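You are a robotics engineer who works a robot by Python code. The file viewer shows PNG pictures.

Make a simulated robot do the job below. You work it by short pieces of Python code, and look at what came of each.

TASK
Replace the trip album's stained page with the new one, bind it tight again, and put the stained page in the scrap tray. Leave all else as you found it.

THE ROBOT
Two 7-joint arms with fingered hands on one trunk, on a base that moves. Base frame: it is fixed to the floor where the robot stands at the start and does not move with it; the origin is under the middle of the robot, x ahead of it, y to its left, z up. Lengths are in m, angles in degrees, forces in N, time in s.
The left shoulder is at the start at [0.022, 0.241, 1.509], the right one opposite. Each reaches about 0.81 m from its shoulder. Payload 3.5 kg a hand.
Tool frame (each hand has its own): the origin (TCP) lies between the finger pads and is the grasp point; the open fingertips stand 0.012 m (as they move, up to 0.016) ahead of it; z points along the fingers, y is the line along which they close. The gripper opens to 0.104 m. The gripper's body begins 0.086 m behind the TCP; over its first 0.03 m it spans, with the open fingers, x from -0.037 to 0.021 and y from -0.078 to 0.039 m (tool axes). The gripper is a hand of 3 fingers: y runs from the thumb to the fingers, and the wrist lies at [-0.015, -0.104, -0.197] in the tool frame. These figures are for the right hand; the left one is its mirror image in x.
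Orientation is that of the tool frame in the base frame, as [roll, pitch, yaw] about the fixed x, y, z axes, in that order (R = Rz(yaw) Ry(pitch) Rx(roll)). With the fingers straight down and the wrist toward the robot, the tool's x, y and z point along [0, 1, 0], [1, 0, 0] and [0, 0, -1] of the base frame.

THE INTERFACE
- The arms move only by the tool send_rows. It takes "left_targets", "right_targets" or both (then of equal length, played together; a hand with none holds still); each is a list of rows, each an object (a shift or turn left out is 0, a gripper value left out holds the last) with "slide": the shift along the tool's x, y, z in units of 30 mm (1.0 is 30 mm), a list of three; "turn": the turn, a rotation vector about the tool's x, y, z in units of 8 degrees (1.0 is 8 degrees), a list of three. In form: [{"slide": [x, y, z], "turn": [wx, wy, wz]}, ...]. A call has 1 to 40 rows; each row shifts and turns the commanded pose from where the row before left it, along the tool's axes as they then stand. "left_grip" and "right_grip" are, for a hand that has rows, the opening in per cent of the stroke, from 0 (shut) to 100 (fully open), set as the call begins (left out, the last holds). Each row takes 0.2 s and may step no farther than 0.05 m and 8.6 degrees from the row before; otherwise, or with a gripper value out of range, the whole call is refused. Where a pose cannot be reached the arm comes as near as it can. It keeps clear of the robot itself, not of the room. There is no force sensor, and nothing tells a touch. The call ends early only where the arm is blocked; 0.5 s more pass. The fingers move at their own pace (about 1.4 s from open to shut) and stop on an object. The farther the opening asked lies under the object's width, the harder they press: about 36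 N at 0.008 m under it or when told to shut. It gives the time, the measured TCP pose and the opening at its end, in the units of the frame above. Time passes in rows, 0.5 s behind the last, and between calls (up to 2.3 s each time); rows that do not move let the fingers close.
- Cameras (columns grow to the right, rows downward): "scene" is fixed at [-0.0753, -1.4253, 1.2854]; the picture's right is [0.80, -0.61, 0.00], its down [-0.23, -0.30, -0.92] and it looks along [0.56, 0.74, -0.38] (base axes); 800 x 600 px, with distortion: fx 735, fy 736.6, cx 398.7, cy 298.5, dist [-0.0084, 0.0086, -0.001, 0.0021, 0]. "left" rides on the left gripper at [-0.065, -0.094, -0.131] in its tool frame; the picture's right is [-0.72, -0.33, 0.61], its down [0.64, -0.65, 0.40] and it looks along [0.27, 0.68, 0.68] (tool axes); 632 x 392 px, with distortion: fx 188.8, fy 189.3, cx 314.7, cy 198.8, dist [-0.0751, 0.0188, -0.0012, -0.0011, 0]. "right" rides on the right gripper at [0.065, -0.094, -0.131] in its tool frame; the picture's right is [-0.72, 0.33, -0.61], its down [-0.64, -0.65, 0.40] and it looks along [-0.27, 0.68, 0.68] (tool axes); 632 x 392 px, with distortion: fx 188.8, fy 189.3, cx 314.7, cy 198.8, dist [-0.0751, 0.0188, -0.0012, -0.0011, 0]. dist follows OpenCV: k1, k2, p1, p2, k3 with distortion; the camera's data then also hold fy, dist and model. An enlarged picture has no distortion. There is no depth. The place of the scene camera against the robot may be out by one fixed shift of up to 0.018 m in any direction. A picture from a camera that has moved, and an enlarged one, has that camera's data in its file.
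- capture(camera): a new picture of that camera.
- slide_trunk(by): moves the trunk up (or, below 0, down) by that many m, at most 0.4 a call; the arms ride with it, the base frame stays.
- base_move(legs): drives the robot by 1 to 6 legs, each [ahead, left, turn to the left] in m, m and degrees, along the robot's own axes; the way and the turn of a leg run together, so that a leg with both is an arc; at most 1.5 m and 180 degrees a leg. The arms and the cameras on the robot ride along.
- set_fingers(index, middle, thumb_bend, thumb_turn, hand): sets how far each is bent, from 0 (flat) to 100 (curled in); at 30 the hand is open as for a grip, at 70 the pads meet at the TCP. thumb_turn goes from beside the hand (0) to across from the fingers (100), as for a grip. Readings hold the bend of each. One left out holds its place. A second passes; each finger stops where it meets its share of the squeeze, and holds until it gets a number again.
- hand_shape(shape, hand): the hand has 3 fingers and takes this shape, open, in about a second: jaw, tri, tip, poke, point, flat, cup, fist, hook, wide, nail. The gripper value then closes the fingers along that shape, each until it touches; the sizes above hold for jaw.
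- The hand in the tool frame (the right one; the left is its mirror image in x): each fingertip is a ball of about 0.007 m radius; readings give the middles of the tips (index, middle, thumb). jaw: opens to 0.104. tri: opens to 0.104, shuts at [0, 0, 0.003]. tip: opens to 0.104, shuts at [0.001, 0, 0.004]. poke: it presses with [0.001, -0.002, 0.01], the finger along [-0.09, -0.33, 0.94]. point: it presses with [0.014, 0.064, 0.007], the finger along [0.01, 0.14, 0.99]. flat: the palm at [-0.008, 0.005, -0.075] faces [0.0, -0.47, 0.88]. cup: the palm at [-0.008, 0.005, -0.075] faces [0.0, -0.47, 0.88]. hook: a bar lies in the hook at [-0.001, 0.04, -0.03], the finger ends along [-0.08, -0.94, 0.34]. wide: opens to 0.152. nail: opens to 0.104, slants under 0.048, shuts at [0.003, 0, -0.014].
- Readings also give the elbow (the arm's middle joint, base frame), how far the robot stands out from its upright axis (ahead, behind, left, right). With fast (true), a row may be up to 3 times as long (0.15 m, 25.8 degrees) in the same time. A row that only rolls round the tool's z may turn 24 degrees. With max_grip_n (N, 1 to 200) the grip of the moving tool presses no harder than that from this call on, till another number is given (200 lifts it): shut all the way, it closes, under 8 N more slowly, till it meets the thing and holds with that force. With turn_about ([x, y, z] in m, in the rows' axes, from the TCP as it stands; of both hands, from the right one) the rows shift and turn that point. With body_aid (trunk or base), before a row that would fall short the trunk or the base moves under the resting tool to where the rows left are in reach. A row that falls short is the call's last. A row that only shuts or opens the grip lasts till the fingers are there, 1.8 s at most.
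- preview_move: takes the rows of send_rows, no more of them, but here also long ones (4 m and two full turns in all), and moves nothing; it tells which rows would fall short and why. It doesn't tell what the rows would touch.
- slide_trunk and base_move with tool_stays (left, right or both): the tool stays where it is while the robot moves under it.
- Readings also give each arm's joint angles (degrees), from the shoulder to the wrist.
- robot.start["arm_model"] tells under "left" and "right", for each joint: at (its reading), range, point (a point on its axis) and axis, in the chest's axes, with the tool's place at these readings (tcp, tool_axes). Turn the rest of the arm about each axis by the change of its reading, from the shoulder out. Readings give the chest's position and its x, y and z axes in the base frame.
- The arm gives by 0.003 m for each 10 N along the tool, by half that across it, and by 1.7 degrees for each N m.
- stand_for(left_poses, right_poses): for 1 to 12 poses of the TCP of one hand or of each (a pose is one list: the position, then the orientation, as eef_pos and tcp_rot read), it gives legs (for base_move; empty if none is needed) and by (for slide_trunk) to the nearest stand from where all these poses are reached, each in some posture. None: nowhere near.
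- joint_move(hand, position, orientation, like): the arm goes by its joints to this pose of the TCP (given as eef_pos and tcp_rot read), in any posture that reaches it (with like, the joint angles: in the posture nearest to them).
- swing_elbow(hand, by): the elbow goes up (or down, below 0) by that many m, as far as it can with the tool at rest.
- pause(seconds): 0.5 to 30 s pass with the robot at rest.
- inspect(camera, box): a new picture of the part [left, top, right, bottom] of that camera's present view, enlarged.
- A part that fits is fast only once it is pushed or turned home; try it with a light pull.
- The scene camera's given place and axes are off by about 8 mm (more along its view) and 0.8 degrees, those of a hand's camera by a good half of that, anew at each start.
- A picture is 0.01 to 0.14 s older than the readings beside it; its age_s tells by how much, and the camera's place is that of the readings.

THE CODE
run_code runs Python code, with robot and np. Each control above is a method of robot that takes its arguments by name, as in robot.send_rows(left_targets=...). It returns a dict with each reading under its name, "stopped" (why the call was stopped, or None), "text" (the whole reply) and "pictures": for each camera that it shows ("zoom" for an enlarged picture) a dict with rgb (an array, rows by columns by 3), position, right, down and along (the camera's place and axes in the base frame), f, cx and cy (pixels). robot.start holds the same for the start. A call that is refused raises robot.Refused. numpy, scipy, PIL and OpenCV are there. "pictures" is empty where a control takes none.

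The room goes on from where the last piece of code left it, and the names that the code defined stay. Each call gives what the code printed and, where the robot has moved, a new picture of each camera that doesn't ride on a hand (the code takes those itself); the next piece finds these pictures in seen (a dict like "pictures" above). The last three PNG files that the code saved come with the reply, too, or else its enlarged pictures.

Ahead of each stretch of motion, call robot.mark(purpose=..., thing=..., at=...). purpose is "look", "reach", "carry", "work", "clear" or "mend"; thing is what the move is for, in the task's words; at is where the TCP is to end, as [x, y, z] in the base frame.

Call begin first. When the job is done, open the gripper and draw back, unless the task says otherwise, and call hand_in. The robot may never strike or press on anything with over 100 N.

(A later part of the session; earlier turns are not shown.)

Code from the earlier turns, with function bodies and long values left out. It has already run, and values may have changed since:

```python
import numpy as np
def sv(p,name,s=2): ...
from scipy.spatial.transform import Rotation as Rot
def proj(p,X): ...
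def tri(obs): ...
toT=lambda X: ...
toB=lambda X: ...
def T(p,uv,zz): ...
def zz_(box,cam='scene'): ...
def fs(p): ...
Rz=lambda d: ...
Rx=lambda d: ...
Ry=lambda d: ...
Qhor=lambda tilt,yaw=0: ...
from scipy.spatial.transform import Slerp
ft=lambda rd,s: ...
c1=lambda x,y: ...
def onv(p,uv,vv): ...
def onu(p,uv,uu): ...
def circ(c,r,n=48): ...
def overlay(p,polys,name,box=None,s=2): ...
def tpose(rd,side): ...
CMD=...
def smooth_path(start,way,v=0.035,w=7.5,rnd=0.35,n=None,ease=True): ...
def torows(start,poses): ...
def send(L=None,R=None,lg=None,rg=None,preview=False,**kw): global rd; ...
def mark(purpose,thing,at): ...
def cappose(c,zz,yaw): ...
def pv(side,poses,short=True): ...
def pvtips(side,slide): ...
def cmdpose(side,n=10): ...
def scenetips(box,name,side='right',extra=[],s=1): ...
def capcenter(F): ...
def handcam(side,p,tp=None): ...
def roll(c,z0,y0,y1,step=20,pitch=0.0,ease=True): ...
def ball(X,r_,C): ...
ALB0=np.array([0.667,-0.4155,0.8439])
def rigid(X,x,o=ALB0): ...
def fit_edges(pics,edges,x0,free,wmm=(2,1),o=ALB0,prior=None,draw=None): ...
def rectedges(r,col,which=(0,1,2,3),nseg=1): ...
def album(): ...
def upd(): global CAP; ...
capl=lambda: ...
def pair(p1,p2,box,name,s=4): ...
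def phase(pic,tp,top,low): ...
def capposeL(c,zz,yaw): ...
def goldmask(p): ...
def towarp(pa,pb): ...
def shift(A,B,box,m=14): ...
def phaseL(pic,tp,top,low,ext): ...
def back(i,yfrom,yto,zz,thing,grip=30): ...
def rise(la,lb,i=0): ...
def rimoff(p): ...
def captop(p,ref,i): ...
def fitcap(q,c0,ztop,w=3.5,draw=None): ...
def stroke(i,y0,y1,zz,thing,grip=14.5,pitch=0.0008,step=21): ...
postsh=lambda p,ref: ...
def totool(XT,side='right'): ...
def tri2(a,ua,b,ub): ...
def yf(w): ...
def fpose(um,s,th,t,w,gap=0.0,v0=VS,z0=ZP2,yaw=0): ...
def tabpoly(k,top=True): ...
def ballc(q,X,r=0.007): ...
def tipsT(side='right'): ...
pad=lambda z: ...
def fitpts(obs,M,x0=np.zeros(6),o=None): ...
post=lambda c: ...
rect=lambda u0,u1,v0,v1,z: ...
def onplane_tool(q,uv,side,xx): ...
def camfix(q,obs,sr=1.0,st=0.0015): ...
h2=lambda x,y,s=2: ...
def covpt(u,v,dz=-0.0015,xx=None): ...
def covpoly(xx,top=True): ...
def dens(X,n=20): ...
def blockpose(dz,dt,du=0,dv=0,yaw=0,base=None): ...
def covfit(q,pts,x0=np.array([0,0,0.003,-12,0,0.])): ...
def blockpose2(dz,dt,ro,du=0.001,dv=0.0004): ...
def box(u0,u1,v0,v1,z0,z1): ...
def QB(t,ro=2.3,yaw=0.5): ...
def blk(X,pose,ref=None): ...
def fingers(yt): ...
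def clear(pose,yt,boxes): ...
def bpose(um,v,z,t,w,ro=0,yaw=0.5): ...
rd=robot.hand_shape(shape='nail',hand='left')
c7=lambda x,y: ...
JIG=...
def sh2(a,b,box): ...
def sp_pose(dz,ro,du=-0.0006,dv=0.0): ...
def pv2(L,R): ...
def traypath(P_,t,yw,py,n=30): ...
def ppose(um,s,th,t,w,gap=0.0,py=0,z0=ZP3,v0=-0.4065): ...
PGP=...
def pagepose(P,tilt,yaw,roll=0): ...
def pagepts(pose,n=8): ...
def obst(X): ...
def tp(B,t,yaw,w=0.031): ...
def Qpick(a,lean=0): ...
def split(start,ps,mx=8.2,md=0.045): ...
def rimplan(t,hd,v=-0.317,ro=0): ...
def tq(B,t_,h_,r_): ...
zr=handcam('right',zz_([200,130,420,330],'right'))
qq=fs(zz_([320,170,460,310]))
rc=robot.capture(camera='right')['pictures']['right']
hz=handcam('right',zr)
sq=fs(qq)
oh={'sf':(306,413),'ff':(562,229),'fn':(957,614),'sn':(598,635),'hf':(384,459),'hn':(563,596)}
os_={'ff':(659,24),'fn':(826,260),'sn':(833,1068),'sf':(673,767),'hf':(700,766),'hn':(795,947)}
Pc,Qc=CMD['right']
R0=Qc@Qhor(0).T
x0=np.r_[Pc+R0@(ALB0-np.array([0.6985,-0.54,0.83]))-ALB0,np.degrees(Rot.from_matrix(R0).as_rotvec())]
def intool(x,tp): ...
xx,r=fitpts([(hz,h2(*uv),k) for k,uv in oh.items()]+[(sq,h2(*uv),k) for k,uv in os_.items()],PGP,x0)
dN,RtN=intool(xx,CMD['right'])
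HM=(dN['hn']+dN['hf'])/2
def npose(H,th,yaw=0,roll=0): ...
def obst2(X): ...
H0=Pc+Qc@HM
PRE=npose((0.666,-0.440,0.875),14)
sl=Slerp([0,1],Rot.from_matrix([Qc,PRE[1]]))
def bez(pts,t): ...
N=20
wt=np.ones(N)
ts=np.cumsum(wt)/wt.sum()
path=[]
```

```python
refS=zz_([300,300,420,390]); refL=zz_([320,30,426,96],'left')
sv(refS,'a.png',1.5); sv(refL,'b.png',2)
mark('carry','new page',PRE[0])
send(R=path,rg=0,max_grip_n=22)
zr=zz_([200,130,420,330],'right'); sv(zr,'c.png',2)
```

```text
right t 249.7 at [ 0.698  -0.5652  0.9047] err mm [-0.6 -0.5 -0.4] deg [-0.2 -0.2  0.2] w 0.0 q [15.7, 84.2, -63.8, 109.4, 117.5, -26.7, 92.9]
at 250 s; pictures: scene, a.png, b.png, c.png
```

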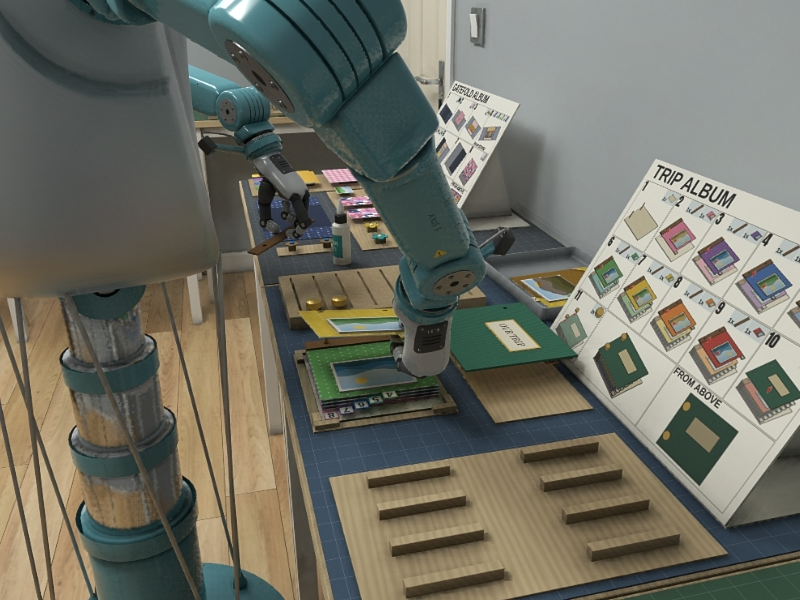

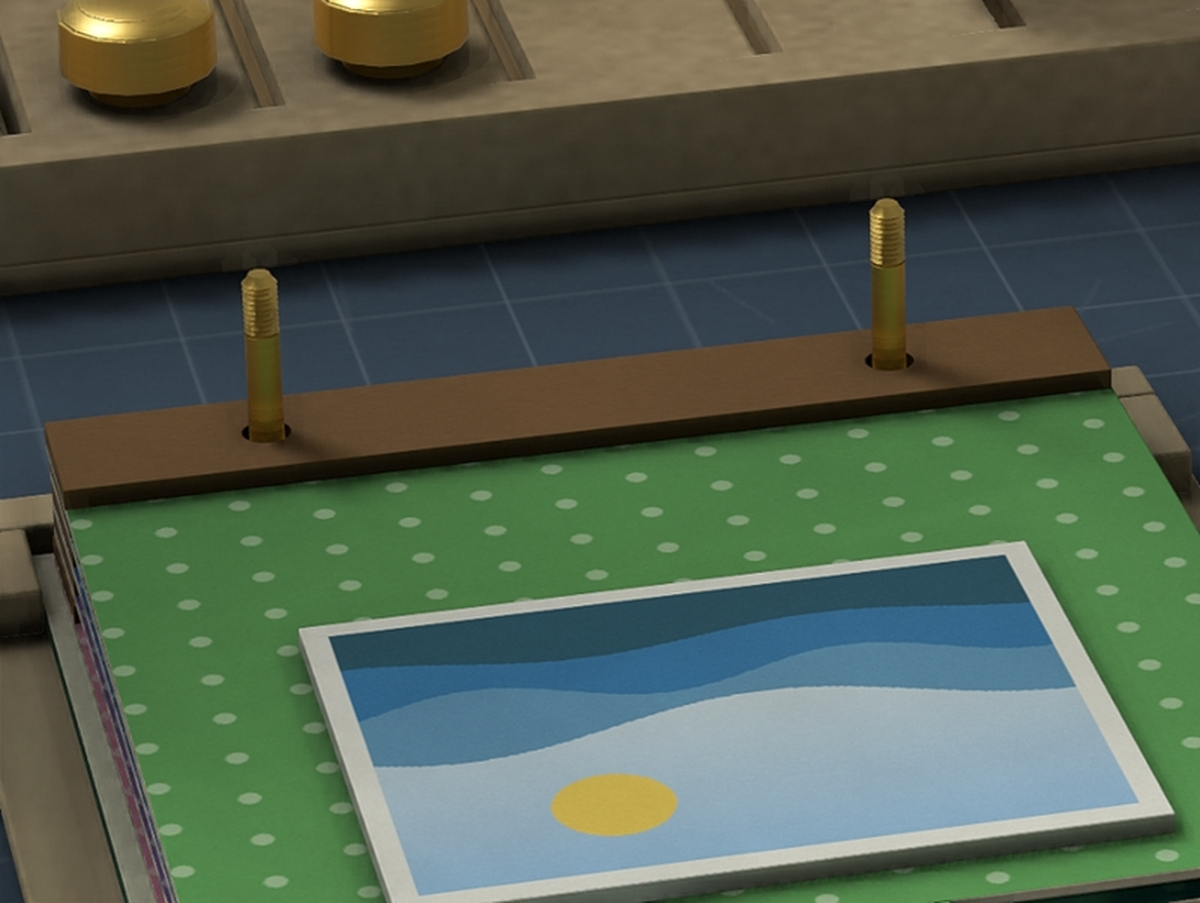

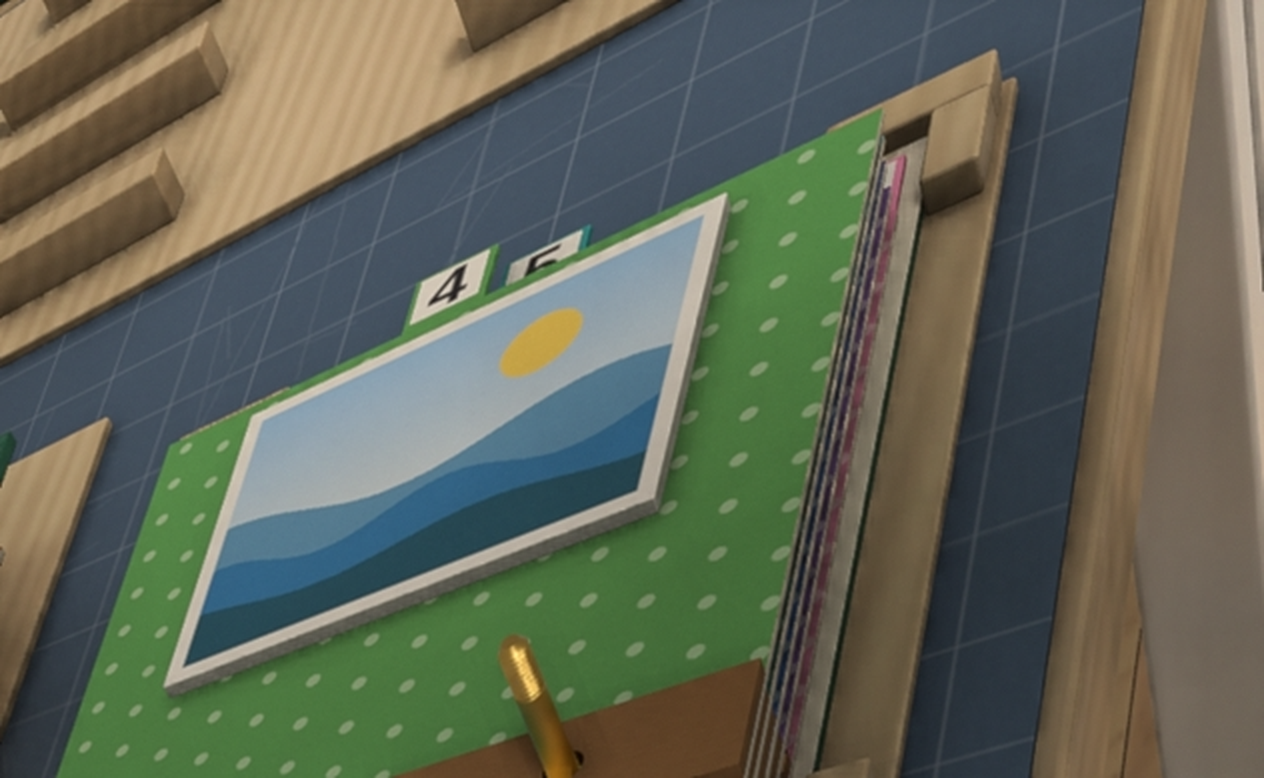

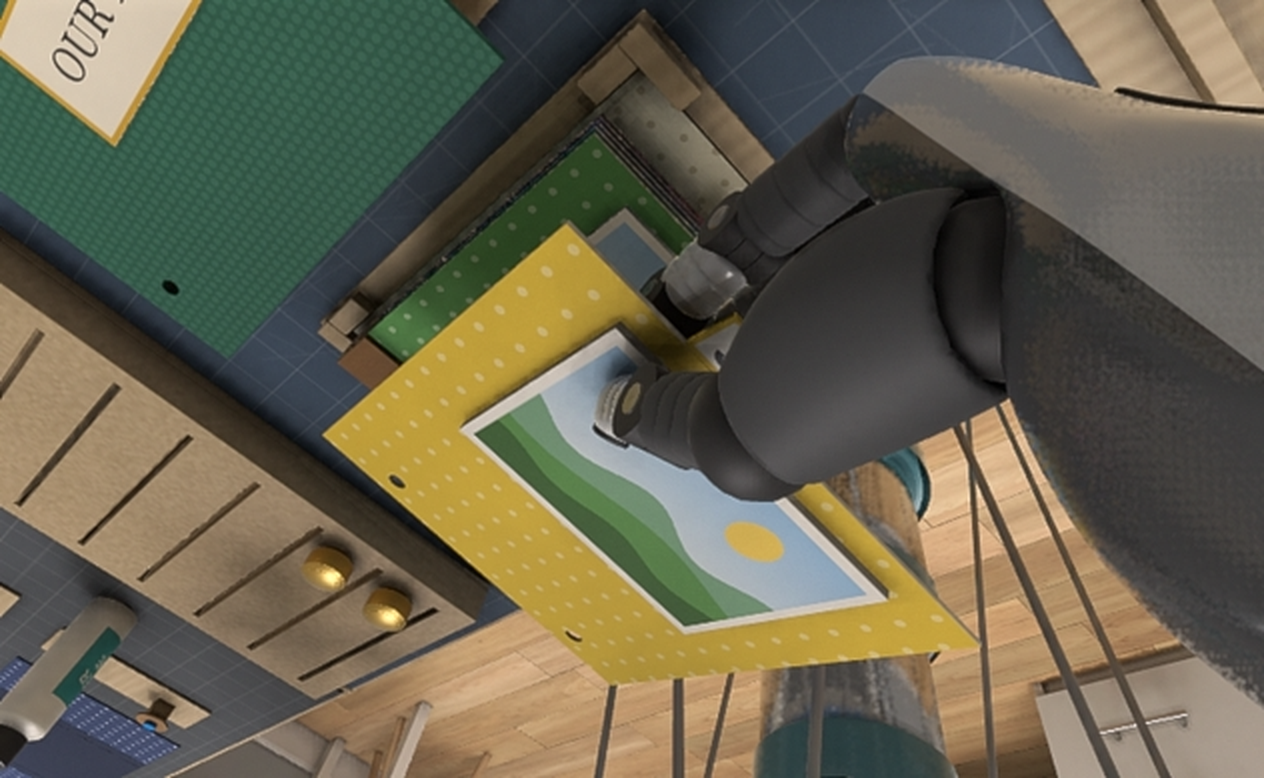

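```python
qq=zz_([290,290,423,390]); sv(qq,'a.png',1.5)
zl=zz_([290,20,430,140],'left'); sv(zl,'b.png',2)
hz=handcam('right',zr)
oh={'sf':(323,435),'ff':(568,221),'fn':(980,645),'sn':(612,685),'hf':(396,481),'hn':(573,635)}
def pgfit(obs,x0=np.array([0,-0.02,0.045,-12,0,0.])):
    x,r=fitpts(obs,PGP,x0)
    e=Rot.from_rotvec(np.radians(x[3:])).as_euler('xyz',degrees=True)
    print('tilt %.2f roll %.2f yaw %.2f'%(-e[0],e[1],e[2]),'res',r,[ (k,rigid(np.array([PGP[k]]),x)[0].round(4)) for k in ('hn','hf')]); return x
xx=pgfit([(hz,h2(*uv),k) for k,uv in oh.items()])
```

```text
tilt 11.64 roll 6.05 yaw 1.79 res [-0.5 -0.5 -0.1  0.2  0.1 -0.2 -0.4  0.1  0.5 -0.1  0.5  0.4] [('hn', array([ 0.6133, -0.4421,  0.888 ])), ('hf', array([ 0.7027, -0.4393,  0.8785]))]
at 250 s; pictures: a.png, b.png
```

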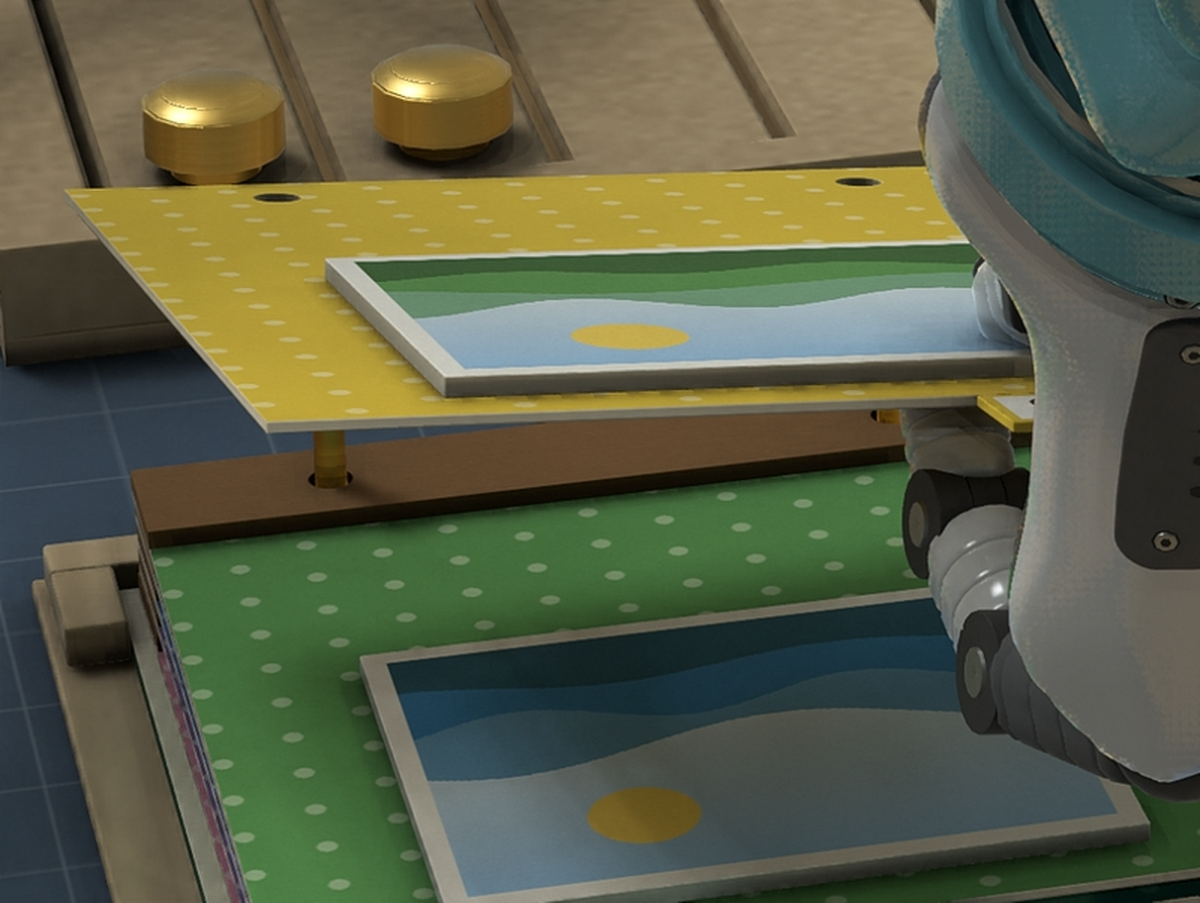

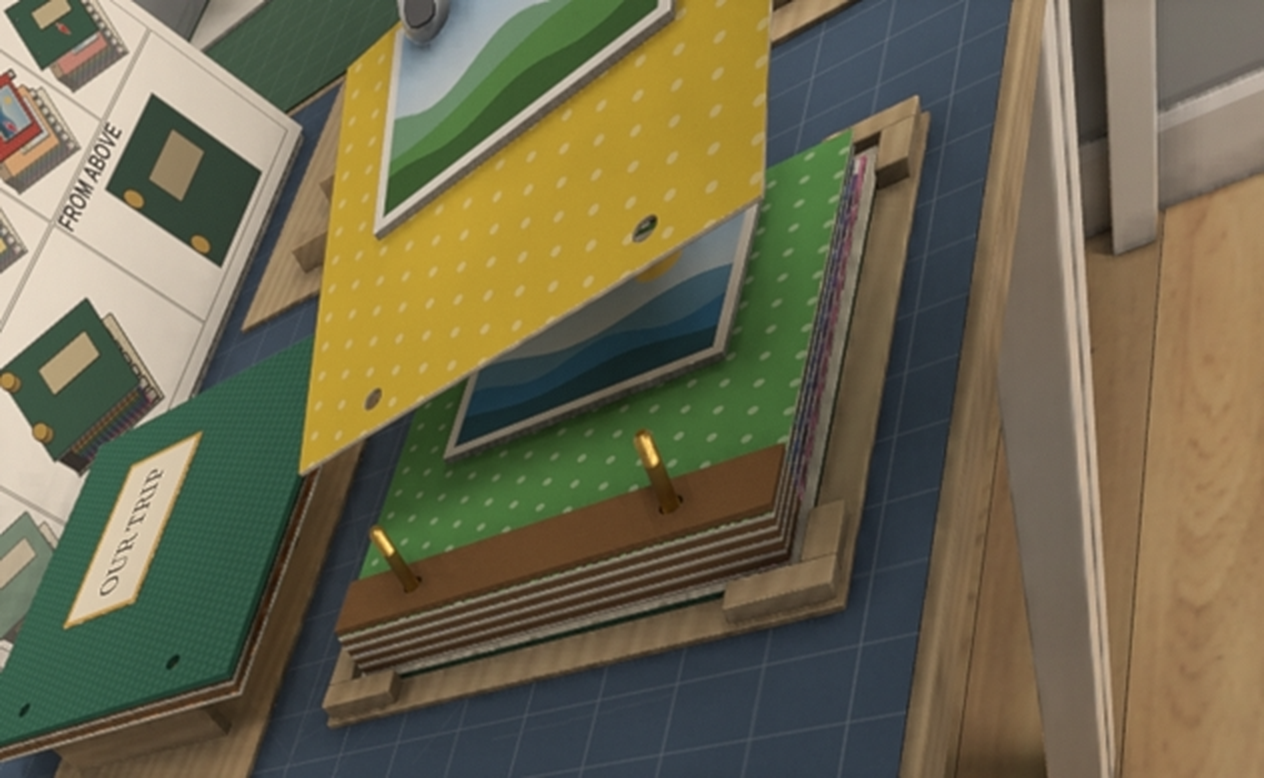

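```python
sR=fs(refS); sq=fs(qq)
for nm,uv,z_ in [('tn',(259.5,273),0.853),('tf',(886.5,202),0.853),('bn',(267,432),0.828),('bf',(889.5,361),0.828)]: print(nm,T(sR,h2(*uv,1.5),z_).round(4))
PN=np.array([0.621,-0.4186,0.853]);PF=np.array([0.711,-0.4187,0.853])
hl=handcam('left',zl)
obsL=[(hl,h2(642,434),PN),(hl,h2(376,531),PF),(hl,h2(669,505),PN-[0,0,0.025]),(hl,h2(411,582),PF-[0,0,0.025]),(hl,h2(851,130),np.array([0.591,-0.565,0.8248]))]
FL=camfix(hl,obsL); hl2=FL(hl)
oL={'hn':(645,228),'hf':(373,399),'sn':(765,197),'sf':(300,473),'ff':(348,68)}
oS={'hn':(277,198),'hf':(858,182),'sn':(65,190),'fn':(268,424)}
OL=[(hl2,h2(*uv),k) for k,uv in oL.items()]; OS=[(sq,h2(*uv,1.5),k) for k,uv in oS.items()]; OH=[(hz,h2(*uv),k) for k,uv in oh.items()]
for o_ in (OL,OS,OL+OS,OL+OS+OH): xx=pgfit(o_)
for k in ('hn','hf','sn'): 
    X_,e_=tri([(hl2,h2(*oL[k])),(sq,h2(*oS[k],1.5))]); print(k,toT(X_).round(4),e_)
```

```text
tn [ 0.6215 -0.4189  0.853 ]
tf [ 0.7114 -0.4187  0.853 ]
bn [ 0.6215 -0.4183  0.828 ]
bf [ 0.7114 -0.4189  0.828 ]
camfix [-0.0008 -0.0002  0.001  -0.0761 -0.2546 -0.0006] [-0.6 -1.  -1.2 -1.7  1.1  0.3  0.8  2.  -0.1  0.5]
tilt 12.09 roll 5.80 yaw 1.95 res [ 0.8  0.7  0.3 -0.1 -0.6 -0.6 -0.4  0.1 -0.  -0.1] [('hn', array([ 0.6115, -0.4429,  0.8878])), ('hf', array([ 0.701 , -0.4398,  0.8787]))]
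tilt 11.95 roll 5.86 yaw 2.20 res [ 0.3  0.2 -0.1 -0.1 -0.2 -0.1 -0.  -0. ] [('hn', array([ 0.6125, -0.4415,  0.887 ])), ('hf', array([ 0.702 , -0.4381,  0.8778]))]
tilt 12.03 roll 5.83 yaw 2.19 res [-0.2  0.3 -0.4 -0.1 -1.7 -1.3 -1.   0.1 -1.2  1.  -0.1  0.6  0.4  0.2 -1.   0.4 -0.7 -0.1] [('hn', array([ 0.6122, -0.4436,  0.8878])), ('hf', array([ 0.7016, -0.4402,  0.8787]))]
tilt 11.95 roll 5.85 yaw 2.15 res [-0.6  1.2 -0.7  0.6 -2.2 -0.4 -1.2  0.8 -1.2  1.8  0.3  0.1  0.7 -0.1 -0.5 -0.3 -0.7  0.2  0.8  0.3 -0.5  1.3  2.2  0.1  1.6 -0.2  1.9  0.5  2.4
  0.3] [('hn', array([ 0.6123, -0.4432,  0.8877])), ('hf', array([ 0.7018, -0.4398,  0.8786]))]
hn [ 0.6121 -0.4436  0.8879] [0.0001, 0.0001]
hf [ 0.7015 -0.4401  0.8786] [0.0001, 0.0001]
sn [ 0.5815 -0.4333  0.8882] [0.0005, 0.0005]
at 250 s; pictures: none, as the robot has not moved
```

```python
dN,RtN=intool(xx,CMD['right']); HM=(dN['hn']+dN['hf'])/2; PAGE_T=np.array([dN[k] for k in ('sn','sf','ff','fn')])
print({k:v.round(4) for k,v in dN.items()},Rot.from_matrix(Qhor(0)@RtN).as_euler('xyz',degrees=True), ft(rd,'right'))
ALB={'p4':(0.591,0.741,-0.565,-0.4075,0.80,0.8248),'ph4':(0.617,0.715,-0.555,-0.478,0.8,0.8278),'t4':(0.666,0.683,-0.581,-0.565,0.8,0.8248),'t5':(0.646,0.664,-0.581,-0.565,0.8,0.8204)}
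for th in (12,14,16,18):
    p_=npose((0.6664,-0.4187,0.8292+0.011*np.sin(np.radians(th))),th); print(th,p_[0].round(4),clear(p_,0.0043,{**ALB,**JIG}))
A1=npose((0.6664,-0.4187,0.8585),13)
path=smooth_path(CMD['right'],[npose((0.6645,-0.423,0.868),13),A1],v=0.008,w=2.0)
print(len(path),pv('right',path))
```

```text
{'sn': array([-0.1093, -0.0223,  0.1367]), 'sf': array([ 0.0398, -0.0062,  0.1385]), 'fn': array([-0.1086, -0.0111, -0.0204]), 'ff': array([ 0.0405,  0.0049, -0.0186]), 'ta': array([-0.0146,  0.0001, -0.0352]), 'tb': array([ 0.0035,  0.0021, -0.035 ]), 'hn': array([-0.0794, -0.0183,  0.126 ]), 'hf': array([ 0.01  , -0.0086,  0.1271])} [4.0762 6.1379 0.6907] [[ 0.0069  0.0053  0.0041]
 [-0.0119  0.0042  0.0034]
 [-0.0002 -0.0087  0.0024]]
12 [ 0.7008 -0.5434  0.8572] {'p4': np.float64(2.7), 'ph4': np.float64(3.7), 't4': np.float64(2.9), 'stack': np.float64(2.7), 'tab4': np.float64(1.9), 'pad4': np.float64(3.1)}
14 [ 0.7008 -0.5424  0.8619] {'p4': np.float64(7.8), 'ph4': np.float64(8.5), 't4': np.float64(6.4), 'stack': np.float64(7.8), 'tab4': np.float64(5.6), 'pad4': np.float64(8.0)}
16 [ 0.7008 -0.5413  0.8666] {'t4': np.float64(11.1), 'tab4': np.float64(10.5)}
18 [ 0.7008 -0.54    0.8712] {}
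6 every row is in reach
at 250 s; pictures: scene
```

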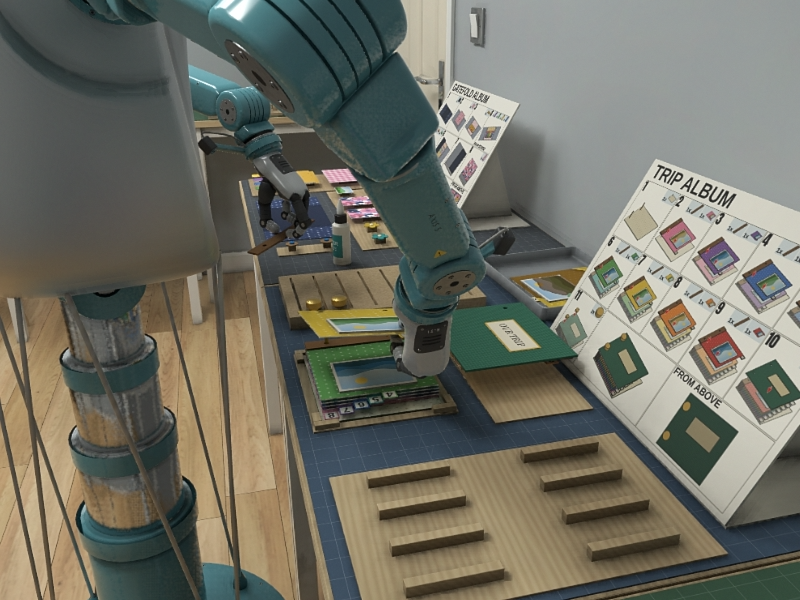

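```python
mark('carry','new page',A1[0])
send(R=path)
qq=zz_([290,290,423,390]); sv(qq,'a.png',1.5)
zl=zz_([305,50,411,116],'left'); sv(zl,'b.png',2)
zr=zz_([200,130,420,330],'right'); sv(zr,'c.png',2)
```

```text
right t 251.5 at [ 0.7017 -0.5434  0.8874] err mm [ 0.9 -0.5  1. ] deg [0.2 0.2 0.2] w 0.0 q [16.4, 80.2, -66.9, 110.7, 100.0, -17.8, 106.9]
at 251 s; pictures: scene, a.png, b.png, c.png
```

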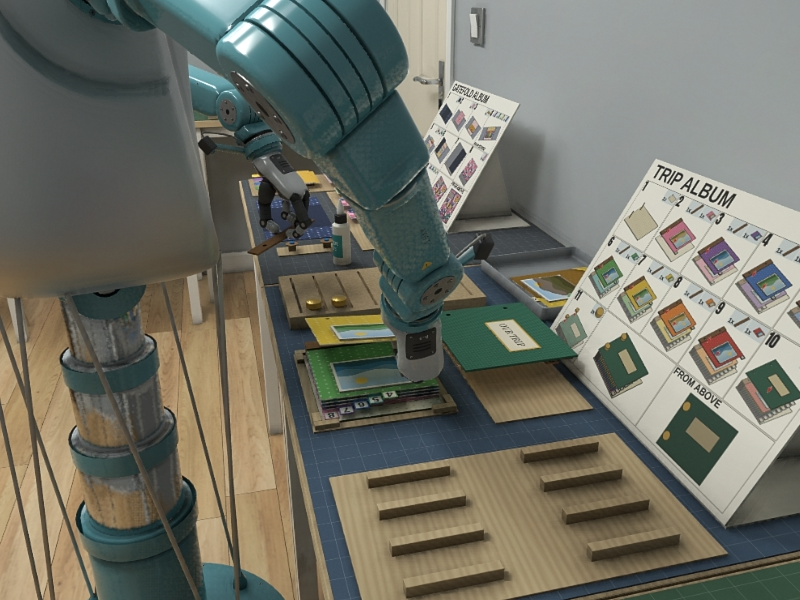

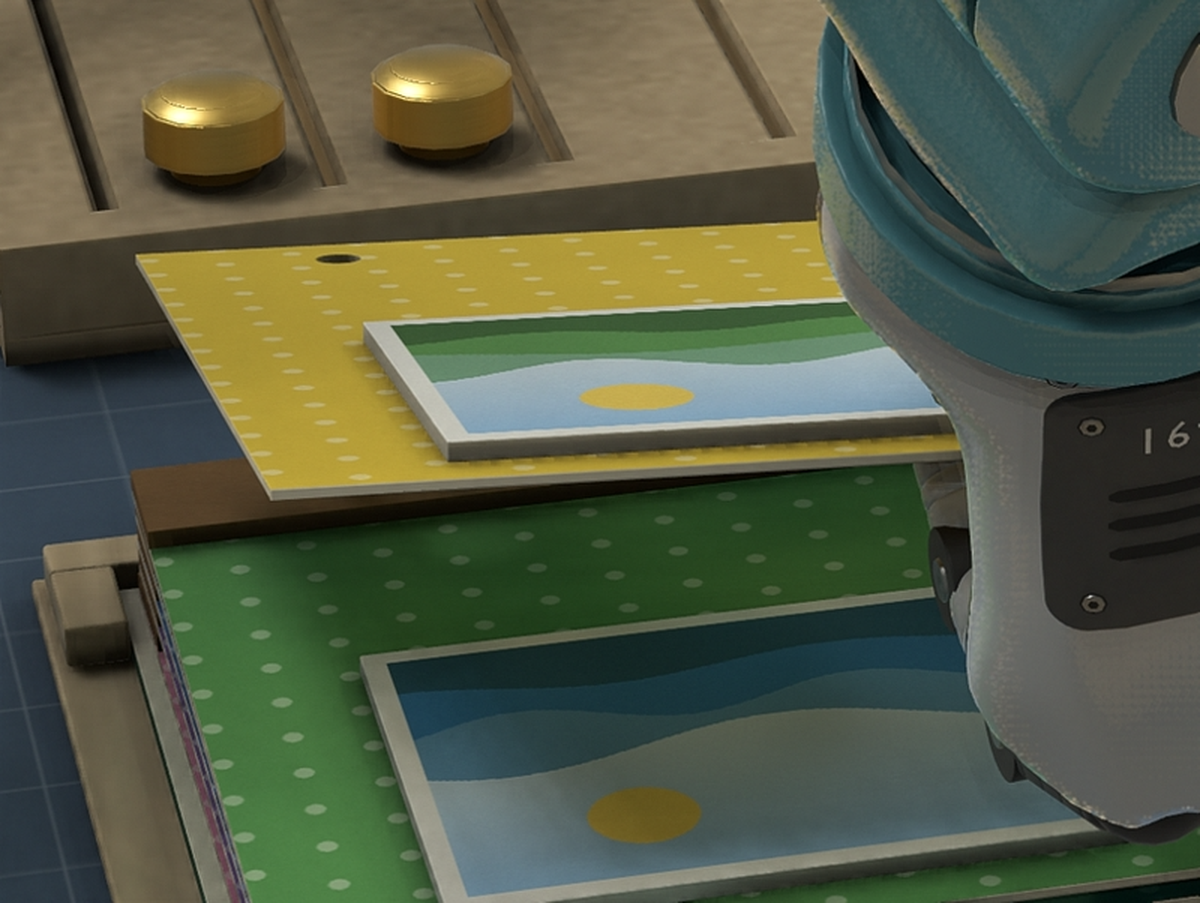

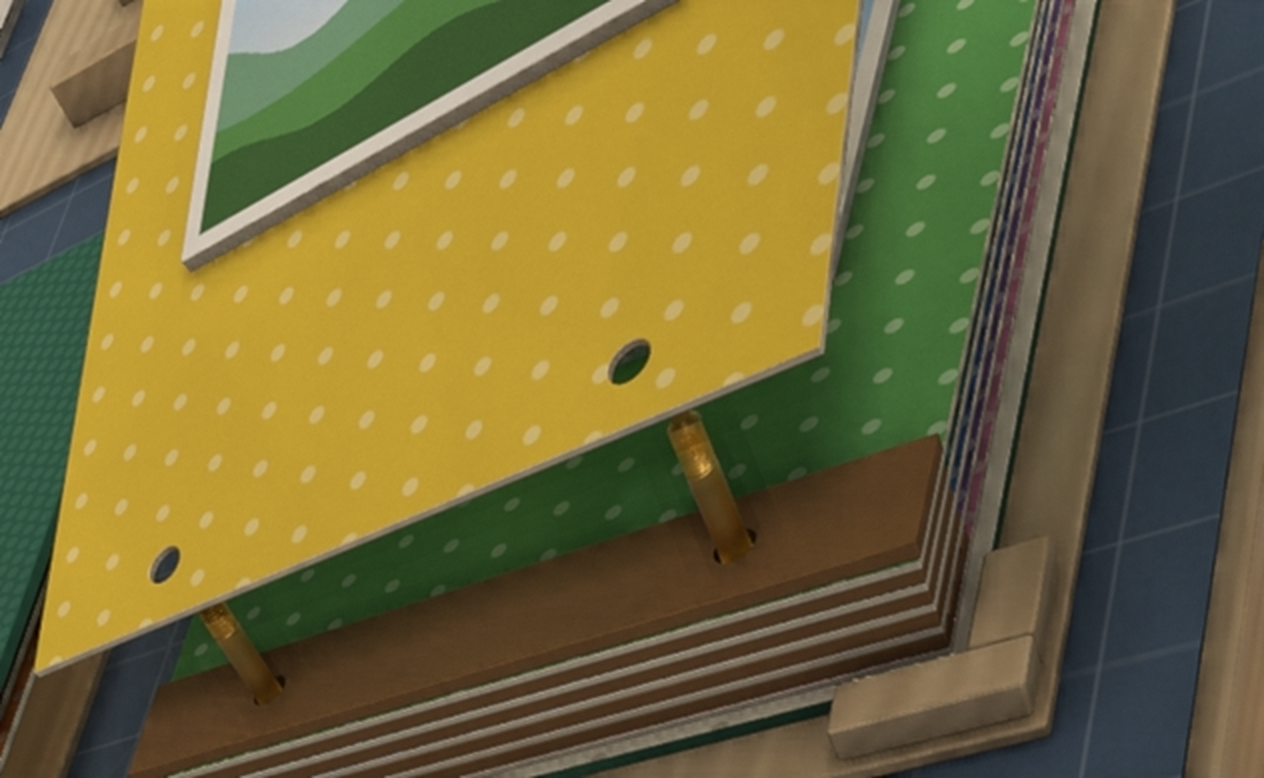

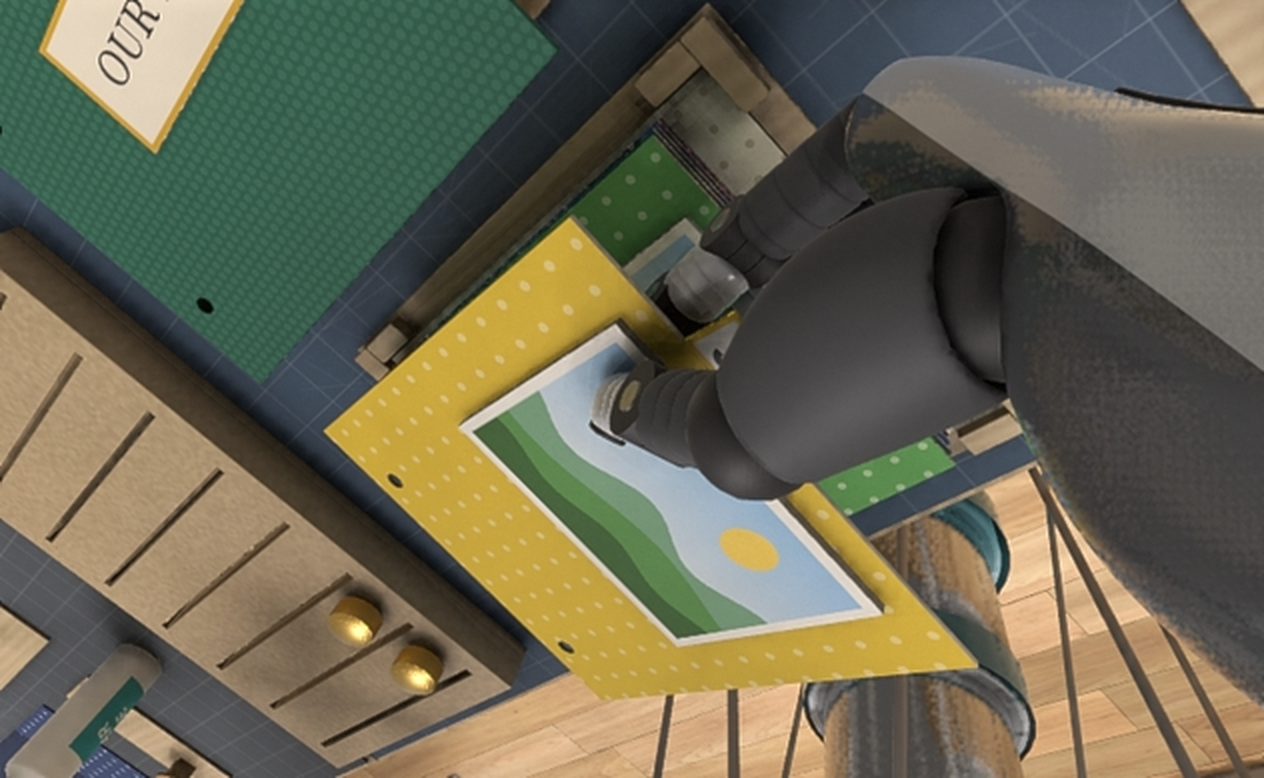

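```python
hz=handcam('right',zr); sq=fs(qq); hl2=FL(handcam('left',zl))
oh={'sf':(324,431),'ff':(570,217),'fn':(978,665),'sn':(601,699),'hf':(395,480),'hn':(566,647)}
oL={'hn':(629,361),'hf':(165,564),'sn':(823,348),'sf':(35,672)}
oS={'hn':(338,259),'sn':(136,255),'fn':(272,492)}
OL=[(hl2,h2(*uv),k) for k,uv in oL.items()]; OS=[(sq,h2(*uv,1.5),k) for k,uv in oS.items()]; OH=[(hz,h2(*uv),k) for k,uv in oh.items()]
for o_ in (OH,OL+OS,OL+OS+OH): xx=pgfit(o_)
dN2,RtN2=intool(xx,CMD['right']); print(Rot.from_matrix(Qhor(0)@RtN2).as_euler('xyz',degrees=True), ft(rd,'right'))
print([ (k,rd[k]) for k in rd if 'bend' in k or 'finger' in k])
for X in (PN,PF,PN-[0,0,.025],PF-[0,0,.025]): print((proj(hl2,toB(X))[0]+.5)*2-.5)
```

```text
tilt 12.47 roll 2.91 yaw -1.12 res [-0.5 -0.3  0.2 -0.1 -0.5  0.1  0.7  0.4  0.   0.2  0.2 -0.3] [('hn', array([ 0.6232, -0.4163,  0.8633])), ('hf', array([ 0.713 , -0.4181,  0.8587]))]
tilt 12.35 roll 3.44 yaw -0.76 res [-0.  -0.  -0.3  0.4 -1.7 -1.  -1.   0.6 -0.1  1.  -1.1  0.5 -0.5 -0. ] [('hn', array([ 0.6244, -0.4173,  0.8647])), ('hf', array([ 0.7142, -0.4185,  0.8593]))]
tilt 12.40 roll 3.40 yaw -0.85 res [ 0.3 -0.  -0.1 -0.  -1.3 -0.7 -0.7  0.1 -0.6  1.2 -1.4  0.7 -2.2 -0.4 -1.6 -1.2 -2.5 -3.9 -0.3 -0.4  0.2  1.2 -1.2 -0.6 -0.6 -0. ] [('hn', array([ 0.6243, -0.4173,  0.8647])), ('hf', array([ 0.7141, -0.4187,  0.8593]))]
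[4.724  9.6375 0.8788] [[ 0.0044  0.0052  0.0039]
 [-0.0112  0.0033  0.0039]
 [ 0.0009 -0.0094  0.0019]]
[('left_bend', [73.0, 100.0, 50.0, 100.0]), ('left_fingertips', [[-0.0033, 0.0151, -0.0141], [0.0085, -0.0028, -0.0572], [-0.0013, -0.0167, -0.0141]]), ('right_bend', [70.0, 71.0, 67.0, 100.0]), ('right_fingertips', [[0.0044, 0.0052, 0.0039], [-0.0112, 0.0033, 0.0039], [0.0009, -0.0094, 0.0019]])]
[680.2466 414.1229]
[198.1679 586.7585]
[734.7595 546.9167]
[268.4066 691.8499]
at 251 s; pictures: none, as the robot has not moved
```

```python
zr2=zz_([200,130,420,330],'right'); zl2=zz_([305,50,411,116],'left')
print(sh2(zr,zr2,[275,315,292,332]),sh2(zr,zr2,[190,232,206,248]),sh2(zl,zl2,[300,165,330,195]),sh2(zl,zl2,[68,268,98,296]))
print(zr.get('age_s'),zr2.get('age_s'))
```

```text
[-0.02  0.02  1.  ] [-0.01  0.01  1.  ] [0. 0. 1.] [0.01 0.   1.  ]
0.083 0.083
at 251 s; pictures: 1637_zoom.png, 1638_zoom.png
```

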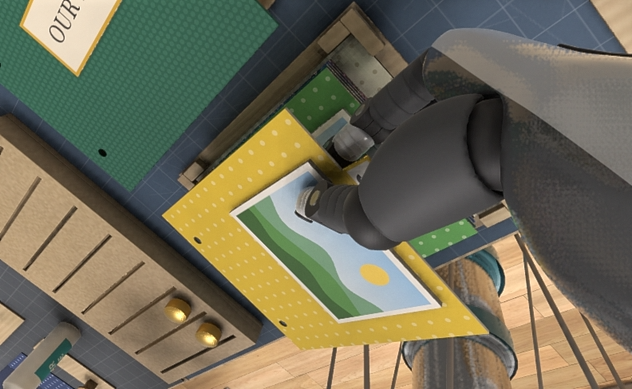

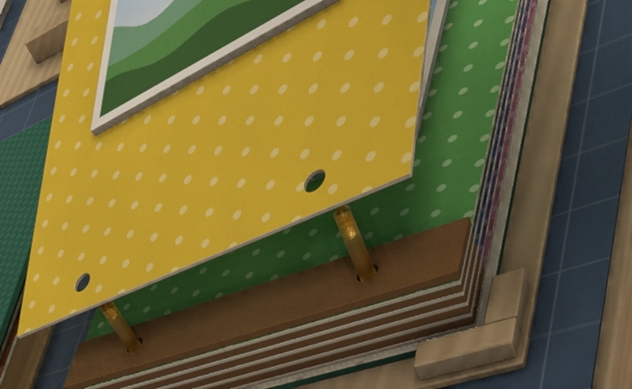

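```python
dN,RtN=intool(xx,CMD['right']); HM=(dN['hn']+dN['hf'])/2
A2=npose((0.6664,-0.4187,0.8565),12.4,roll=-0.5)
path=smooth_path(CMD['right'],[A2],n=3)
mark('carry','new page',A2[0])
send(R=path)
qq=zz_([290,290,423,390]); sv(qq,'a.png',1.5)
zl=zz_([305,50,411,116],'left'); sv(zl,'b.png',2)
zr=zz_([200,130,420,330],'right'); sv(zr,'c.png',2)
```

```text
right t 252.6 at [ 0.6999 -0.5427  0.8841] err mm [1.5 0.4 1. ] deg [-0.2 -0.1  0.1] w 0.0 q [15.7, 80.3, -68.4, 111.6, 92.9, -13.2, 110.0]
at 253 s; pictures: scene, a.png, b.png, c.png
```

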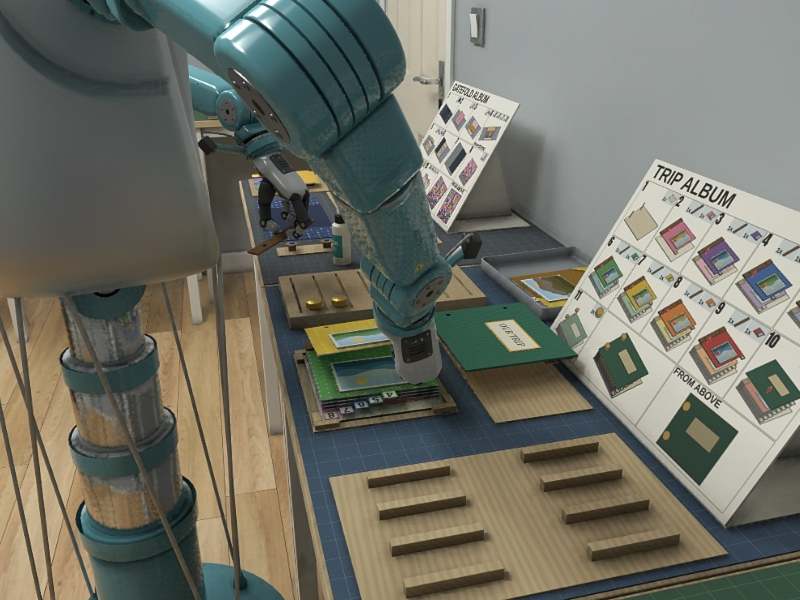

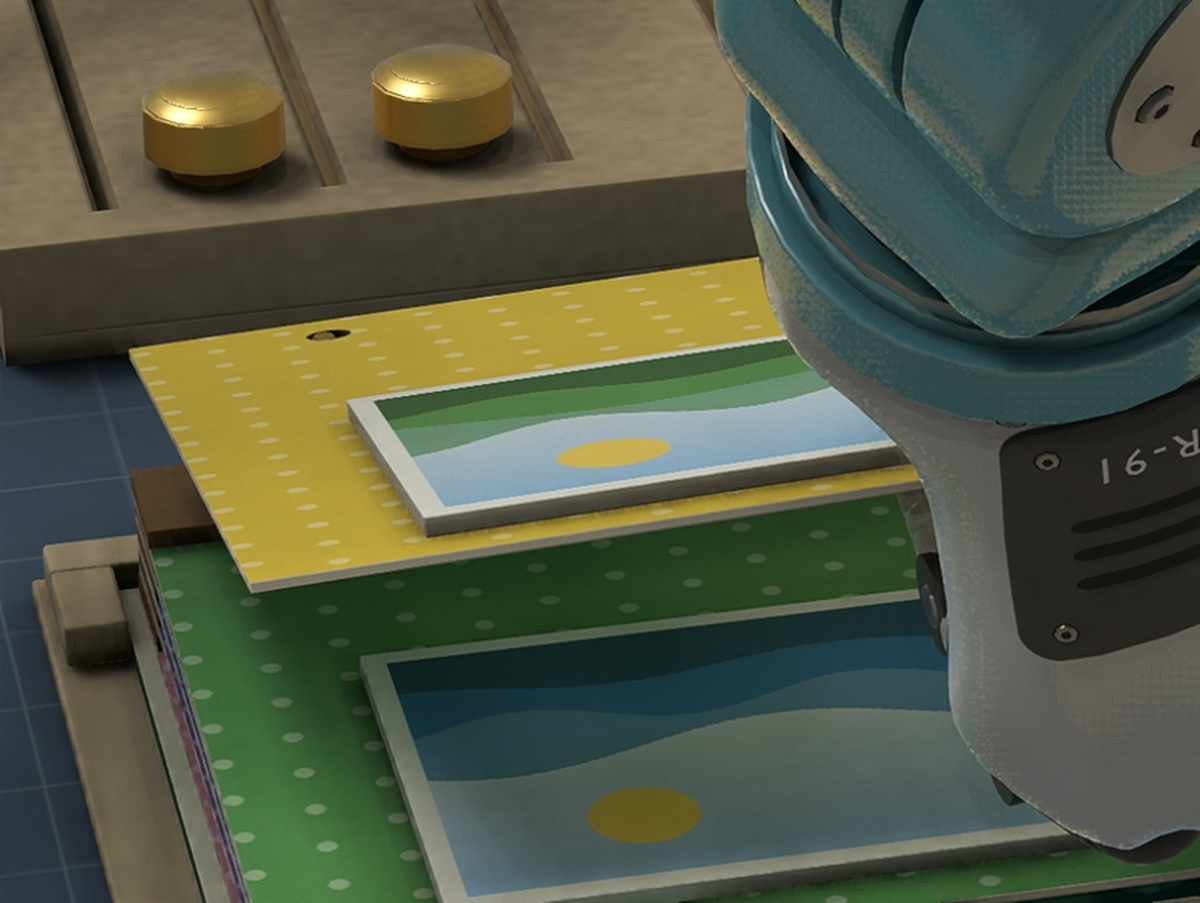

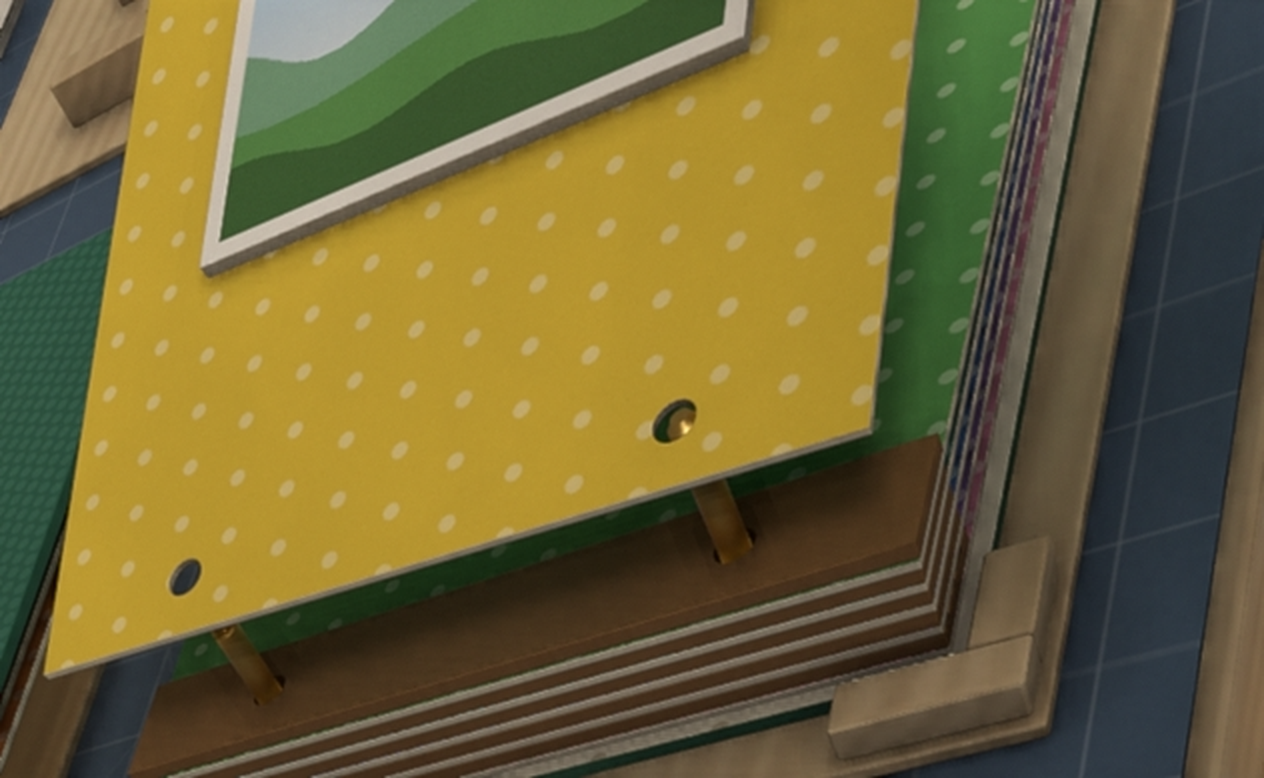

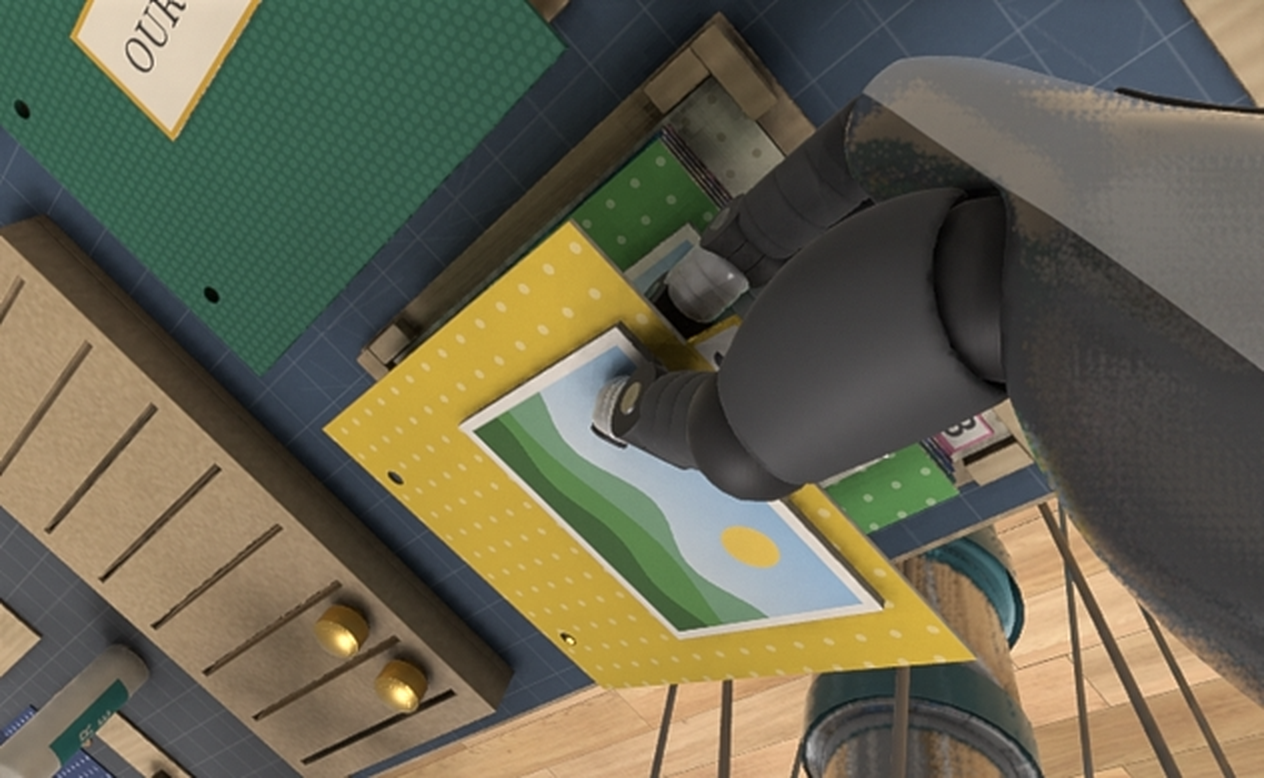

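```python
hz=handcam('right',zr); sq=fs(qq); hl2=FL(handcam('left',zl))
oh={'sf':(322,429),'ff':(569,221),'fn':(977,660),'sn':(603,688),'hf':(395,477),'hn':(568,639)}
oL={'hn':(674,421),'hf':(185,577),'sn':(873,427),'sf':(45,674)}
oS={'hn':(329,335),'sn':(129,349),'fn':(252,585)}
OL=[(hl2,h2(*uv),k) for k,uv in oL.items()]; OS=[(sq,h2(*uv,1.5),k) for k,uv in oS.items()]; OH=[(hz,h2(*uv),k) for k,uv in oh.items()]
for o_ in (OH,OL+OS,OL+OS+OH): xx=pgfit(o_)
dN2,RtN2=intool(xx,CMD['right']); print(Rot.from_matrix(Qhor(0)@RtN2).as_euler('xyz',degrees=True), ft(rd,'right'))
```

```text
tilt 13.15 roll -2.52 yaw -0.33 res [-0.3 -0.4  0.1  0.1 -0.2  0.   0.6  0.5 -0.1  0.2  0.  -0.4] [('hn', array([ 0.6213, -0.4182,  0.852 ])), ('hf', array([ 0.7112, -0.4187,  0.8559]))]
tilt 13.20 roll -2.03 yaw -0.00 res [-0.2 -0.5 -0.3  0.2 -2.2 -0.6 -0.9  0.8 -0.6  0.8 -1.2  0.7 -0.4  0. ] [('hn', array([ 0.6222, -0.4184,  0.8526])), ('hf', array([ 0.7121, -0.4184,  0.8558]))]
tilt 13.22 roll -2.04 yaw -0.10 res [ 0.1 -0.7  0.1 -0.3 -2.  -0.6 -0.6  0.1 -0.9  1.  -1.4  0.8 -2.1  0.  -0.8 -1.4 -2.7 -2.7 -1.2 -0.6  0.   0.7 -0.9 -0.8 -0.7 -0.6] [('hn', array([ 0.6221, -0.4185,  0.8526])), ('hf', array([ 0.712 , -0.4186,  0.8558]))]
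[3.7944 8.2115 0.2152] [[ 0.0048  0.0033  0.0027]
 [-0.0112  0.0033  0.0039]
 [-0.0001 -0.0088  0.0017]]
at 253 s; pictures: none, as the robot has not moved
```

```python
dN,RtN=intool(xx,CMD['right']); HM=(dN['hn']+dN['hf'])/2
A3=npose((0.6666,-0.4187,0.8495),13.2,roll=-1.0); A4=npose((0.6666,-0.4187,0.8335),14,roll=0)
print(clear(A4,0.0043,{**ALB,**JIG}))
path=smooth_path(CMD['right'],[A3,A4],n=7)
mark('carry','new page',A4[0])
send(R=path)
qq=zz_([290,300,423,400]); sv(qq,'a.png',1.5)
zl=zz_([305,50,411,116],'left'); sv(zl,'b.png',2)
zr=zz_([200,130,420,330],'right'); sv(zr,'c.png',2)
```

```text
{'p4': np.float64(8.6), 'ph4': np.float64(9.3), 't4': np.float64(6.9), 'stack': np.float64(8.6), 'tab4': np.float64(6.1), 'pad4': np.float64(8.8)}
right t 254.4 at [ 0.7009 -0.543   0.8631] err mm [ 1.8 -0.2  0.1] deg [ 0.2 -0.3  0. ] w 0.0 q [15.5, 76.9, -68.2, 107.3, 96.4, -15.4, 106.0]
at 254 s; pictures: scene, a.png, b.png, c.png
```

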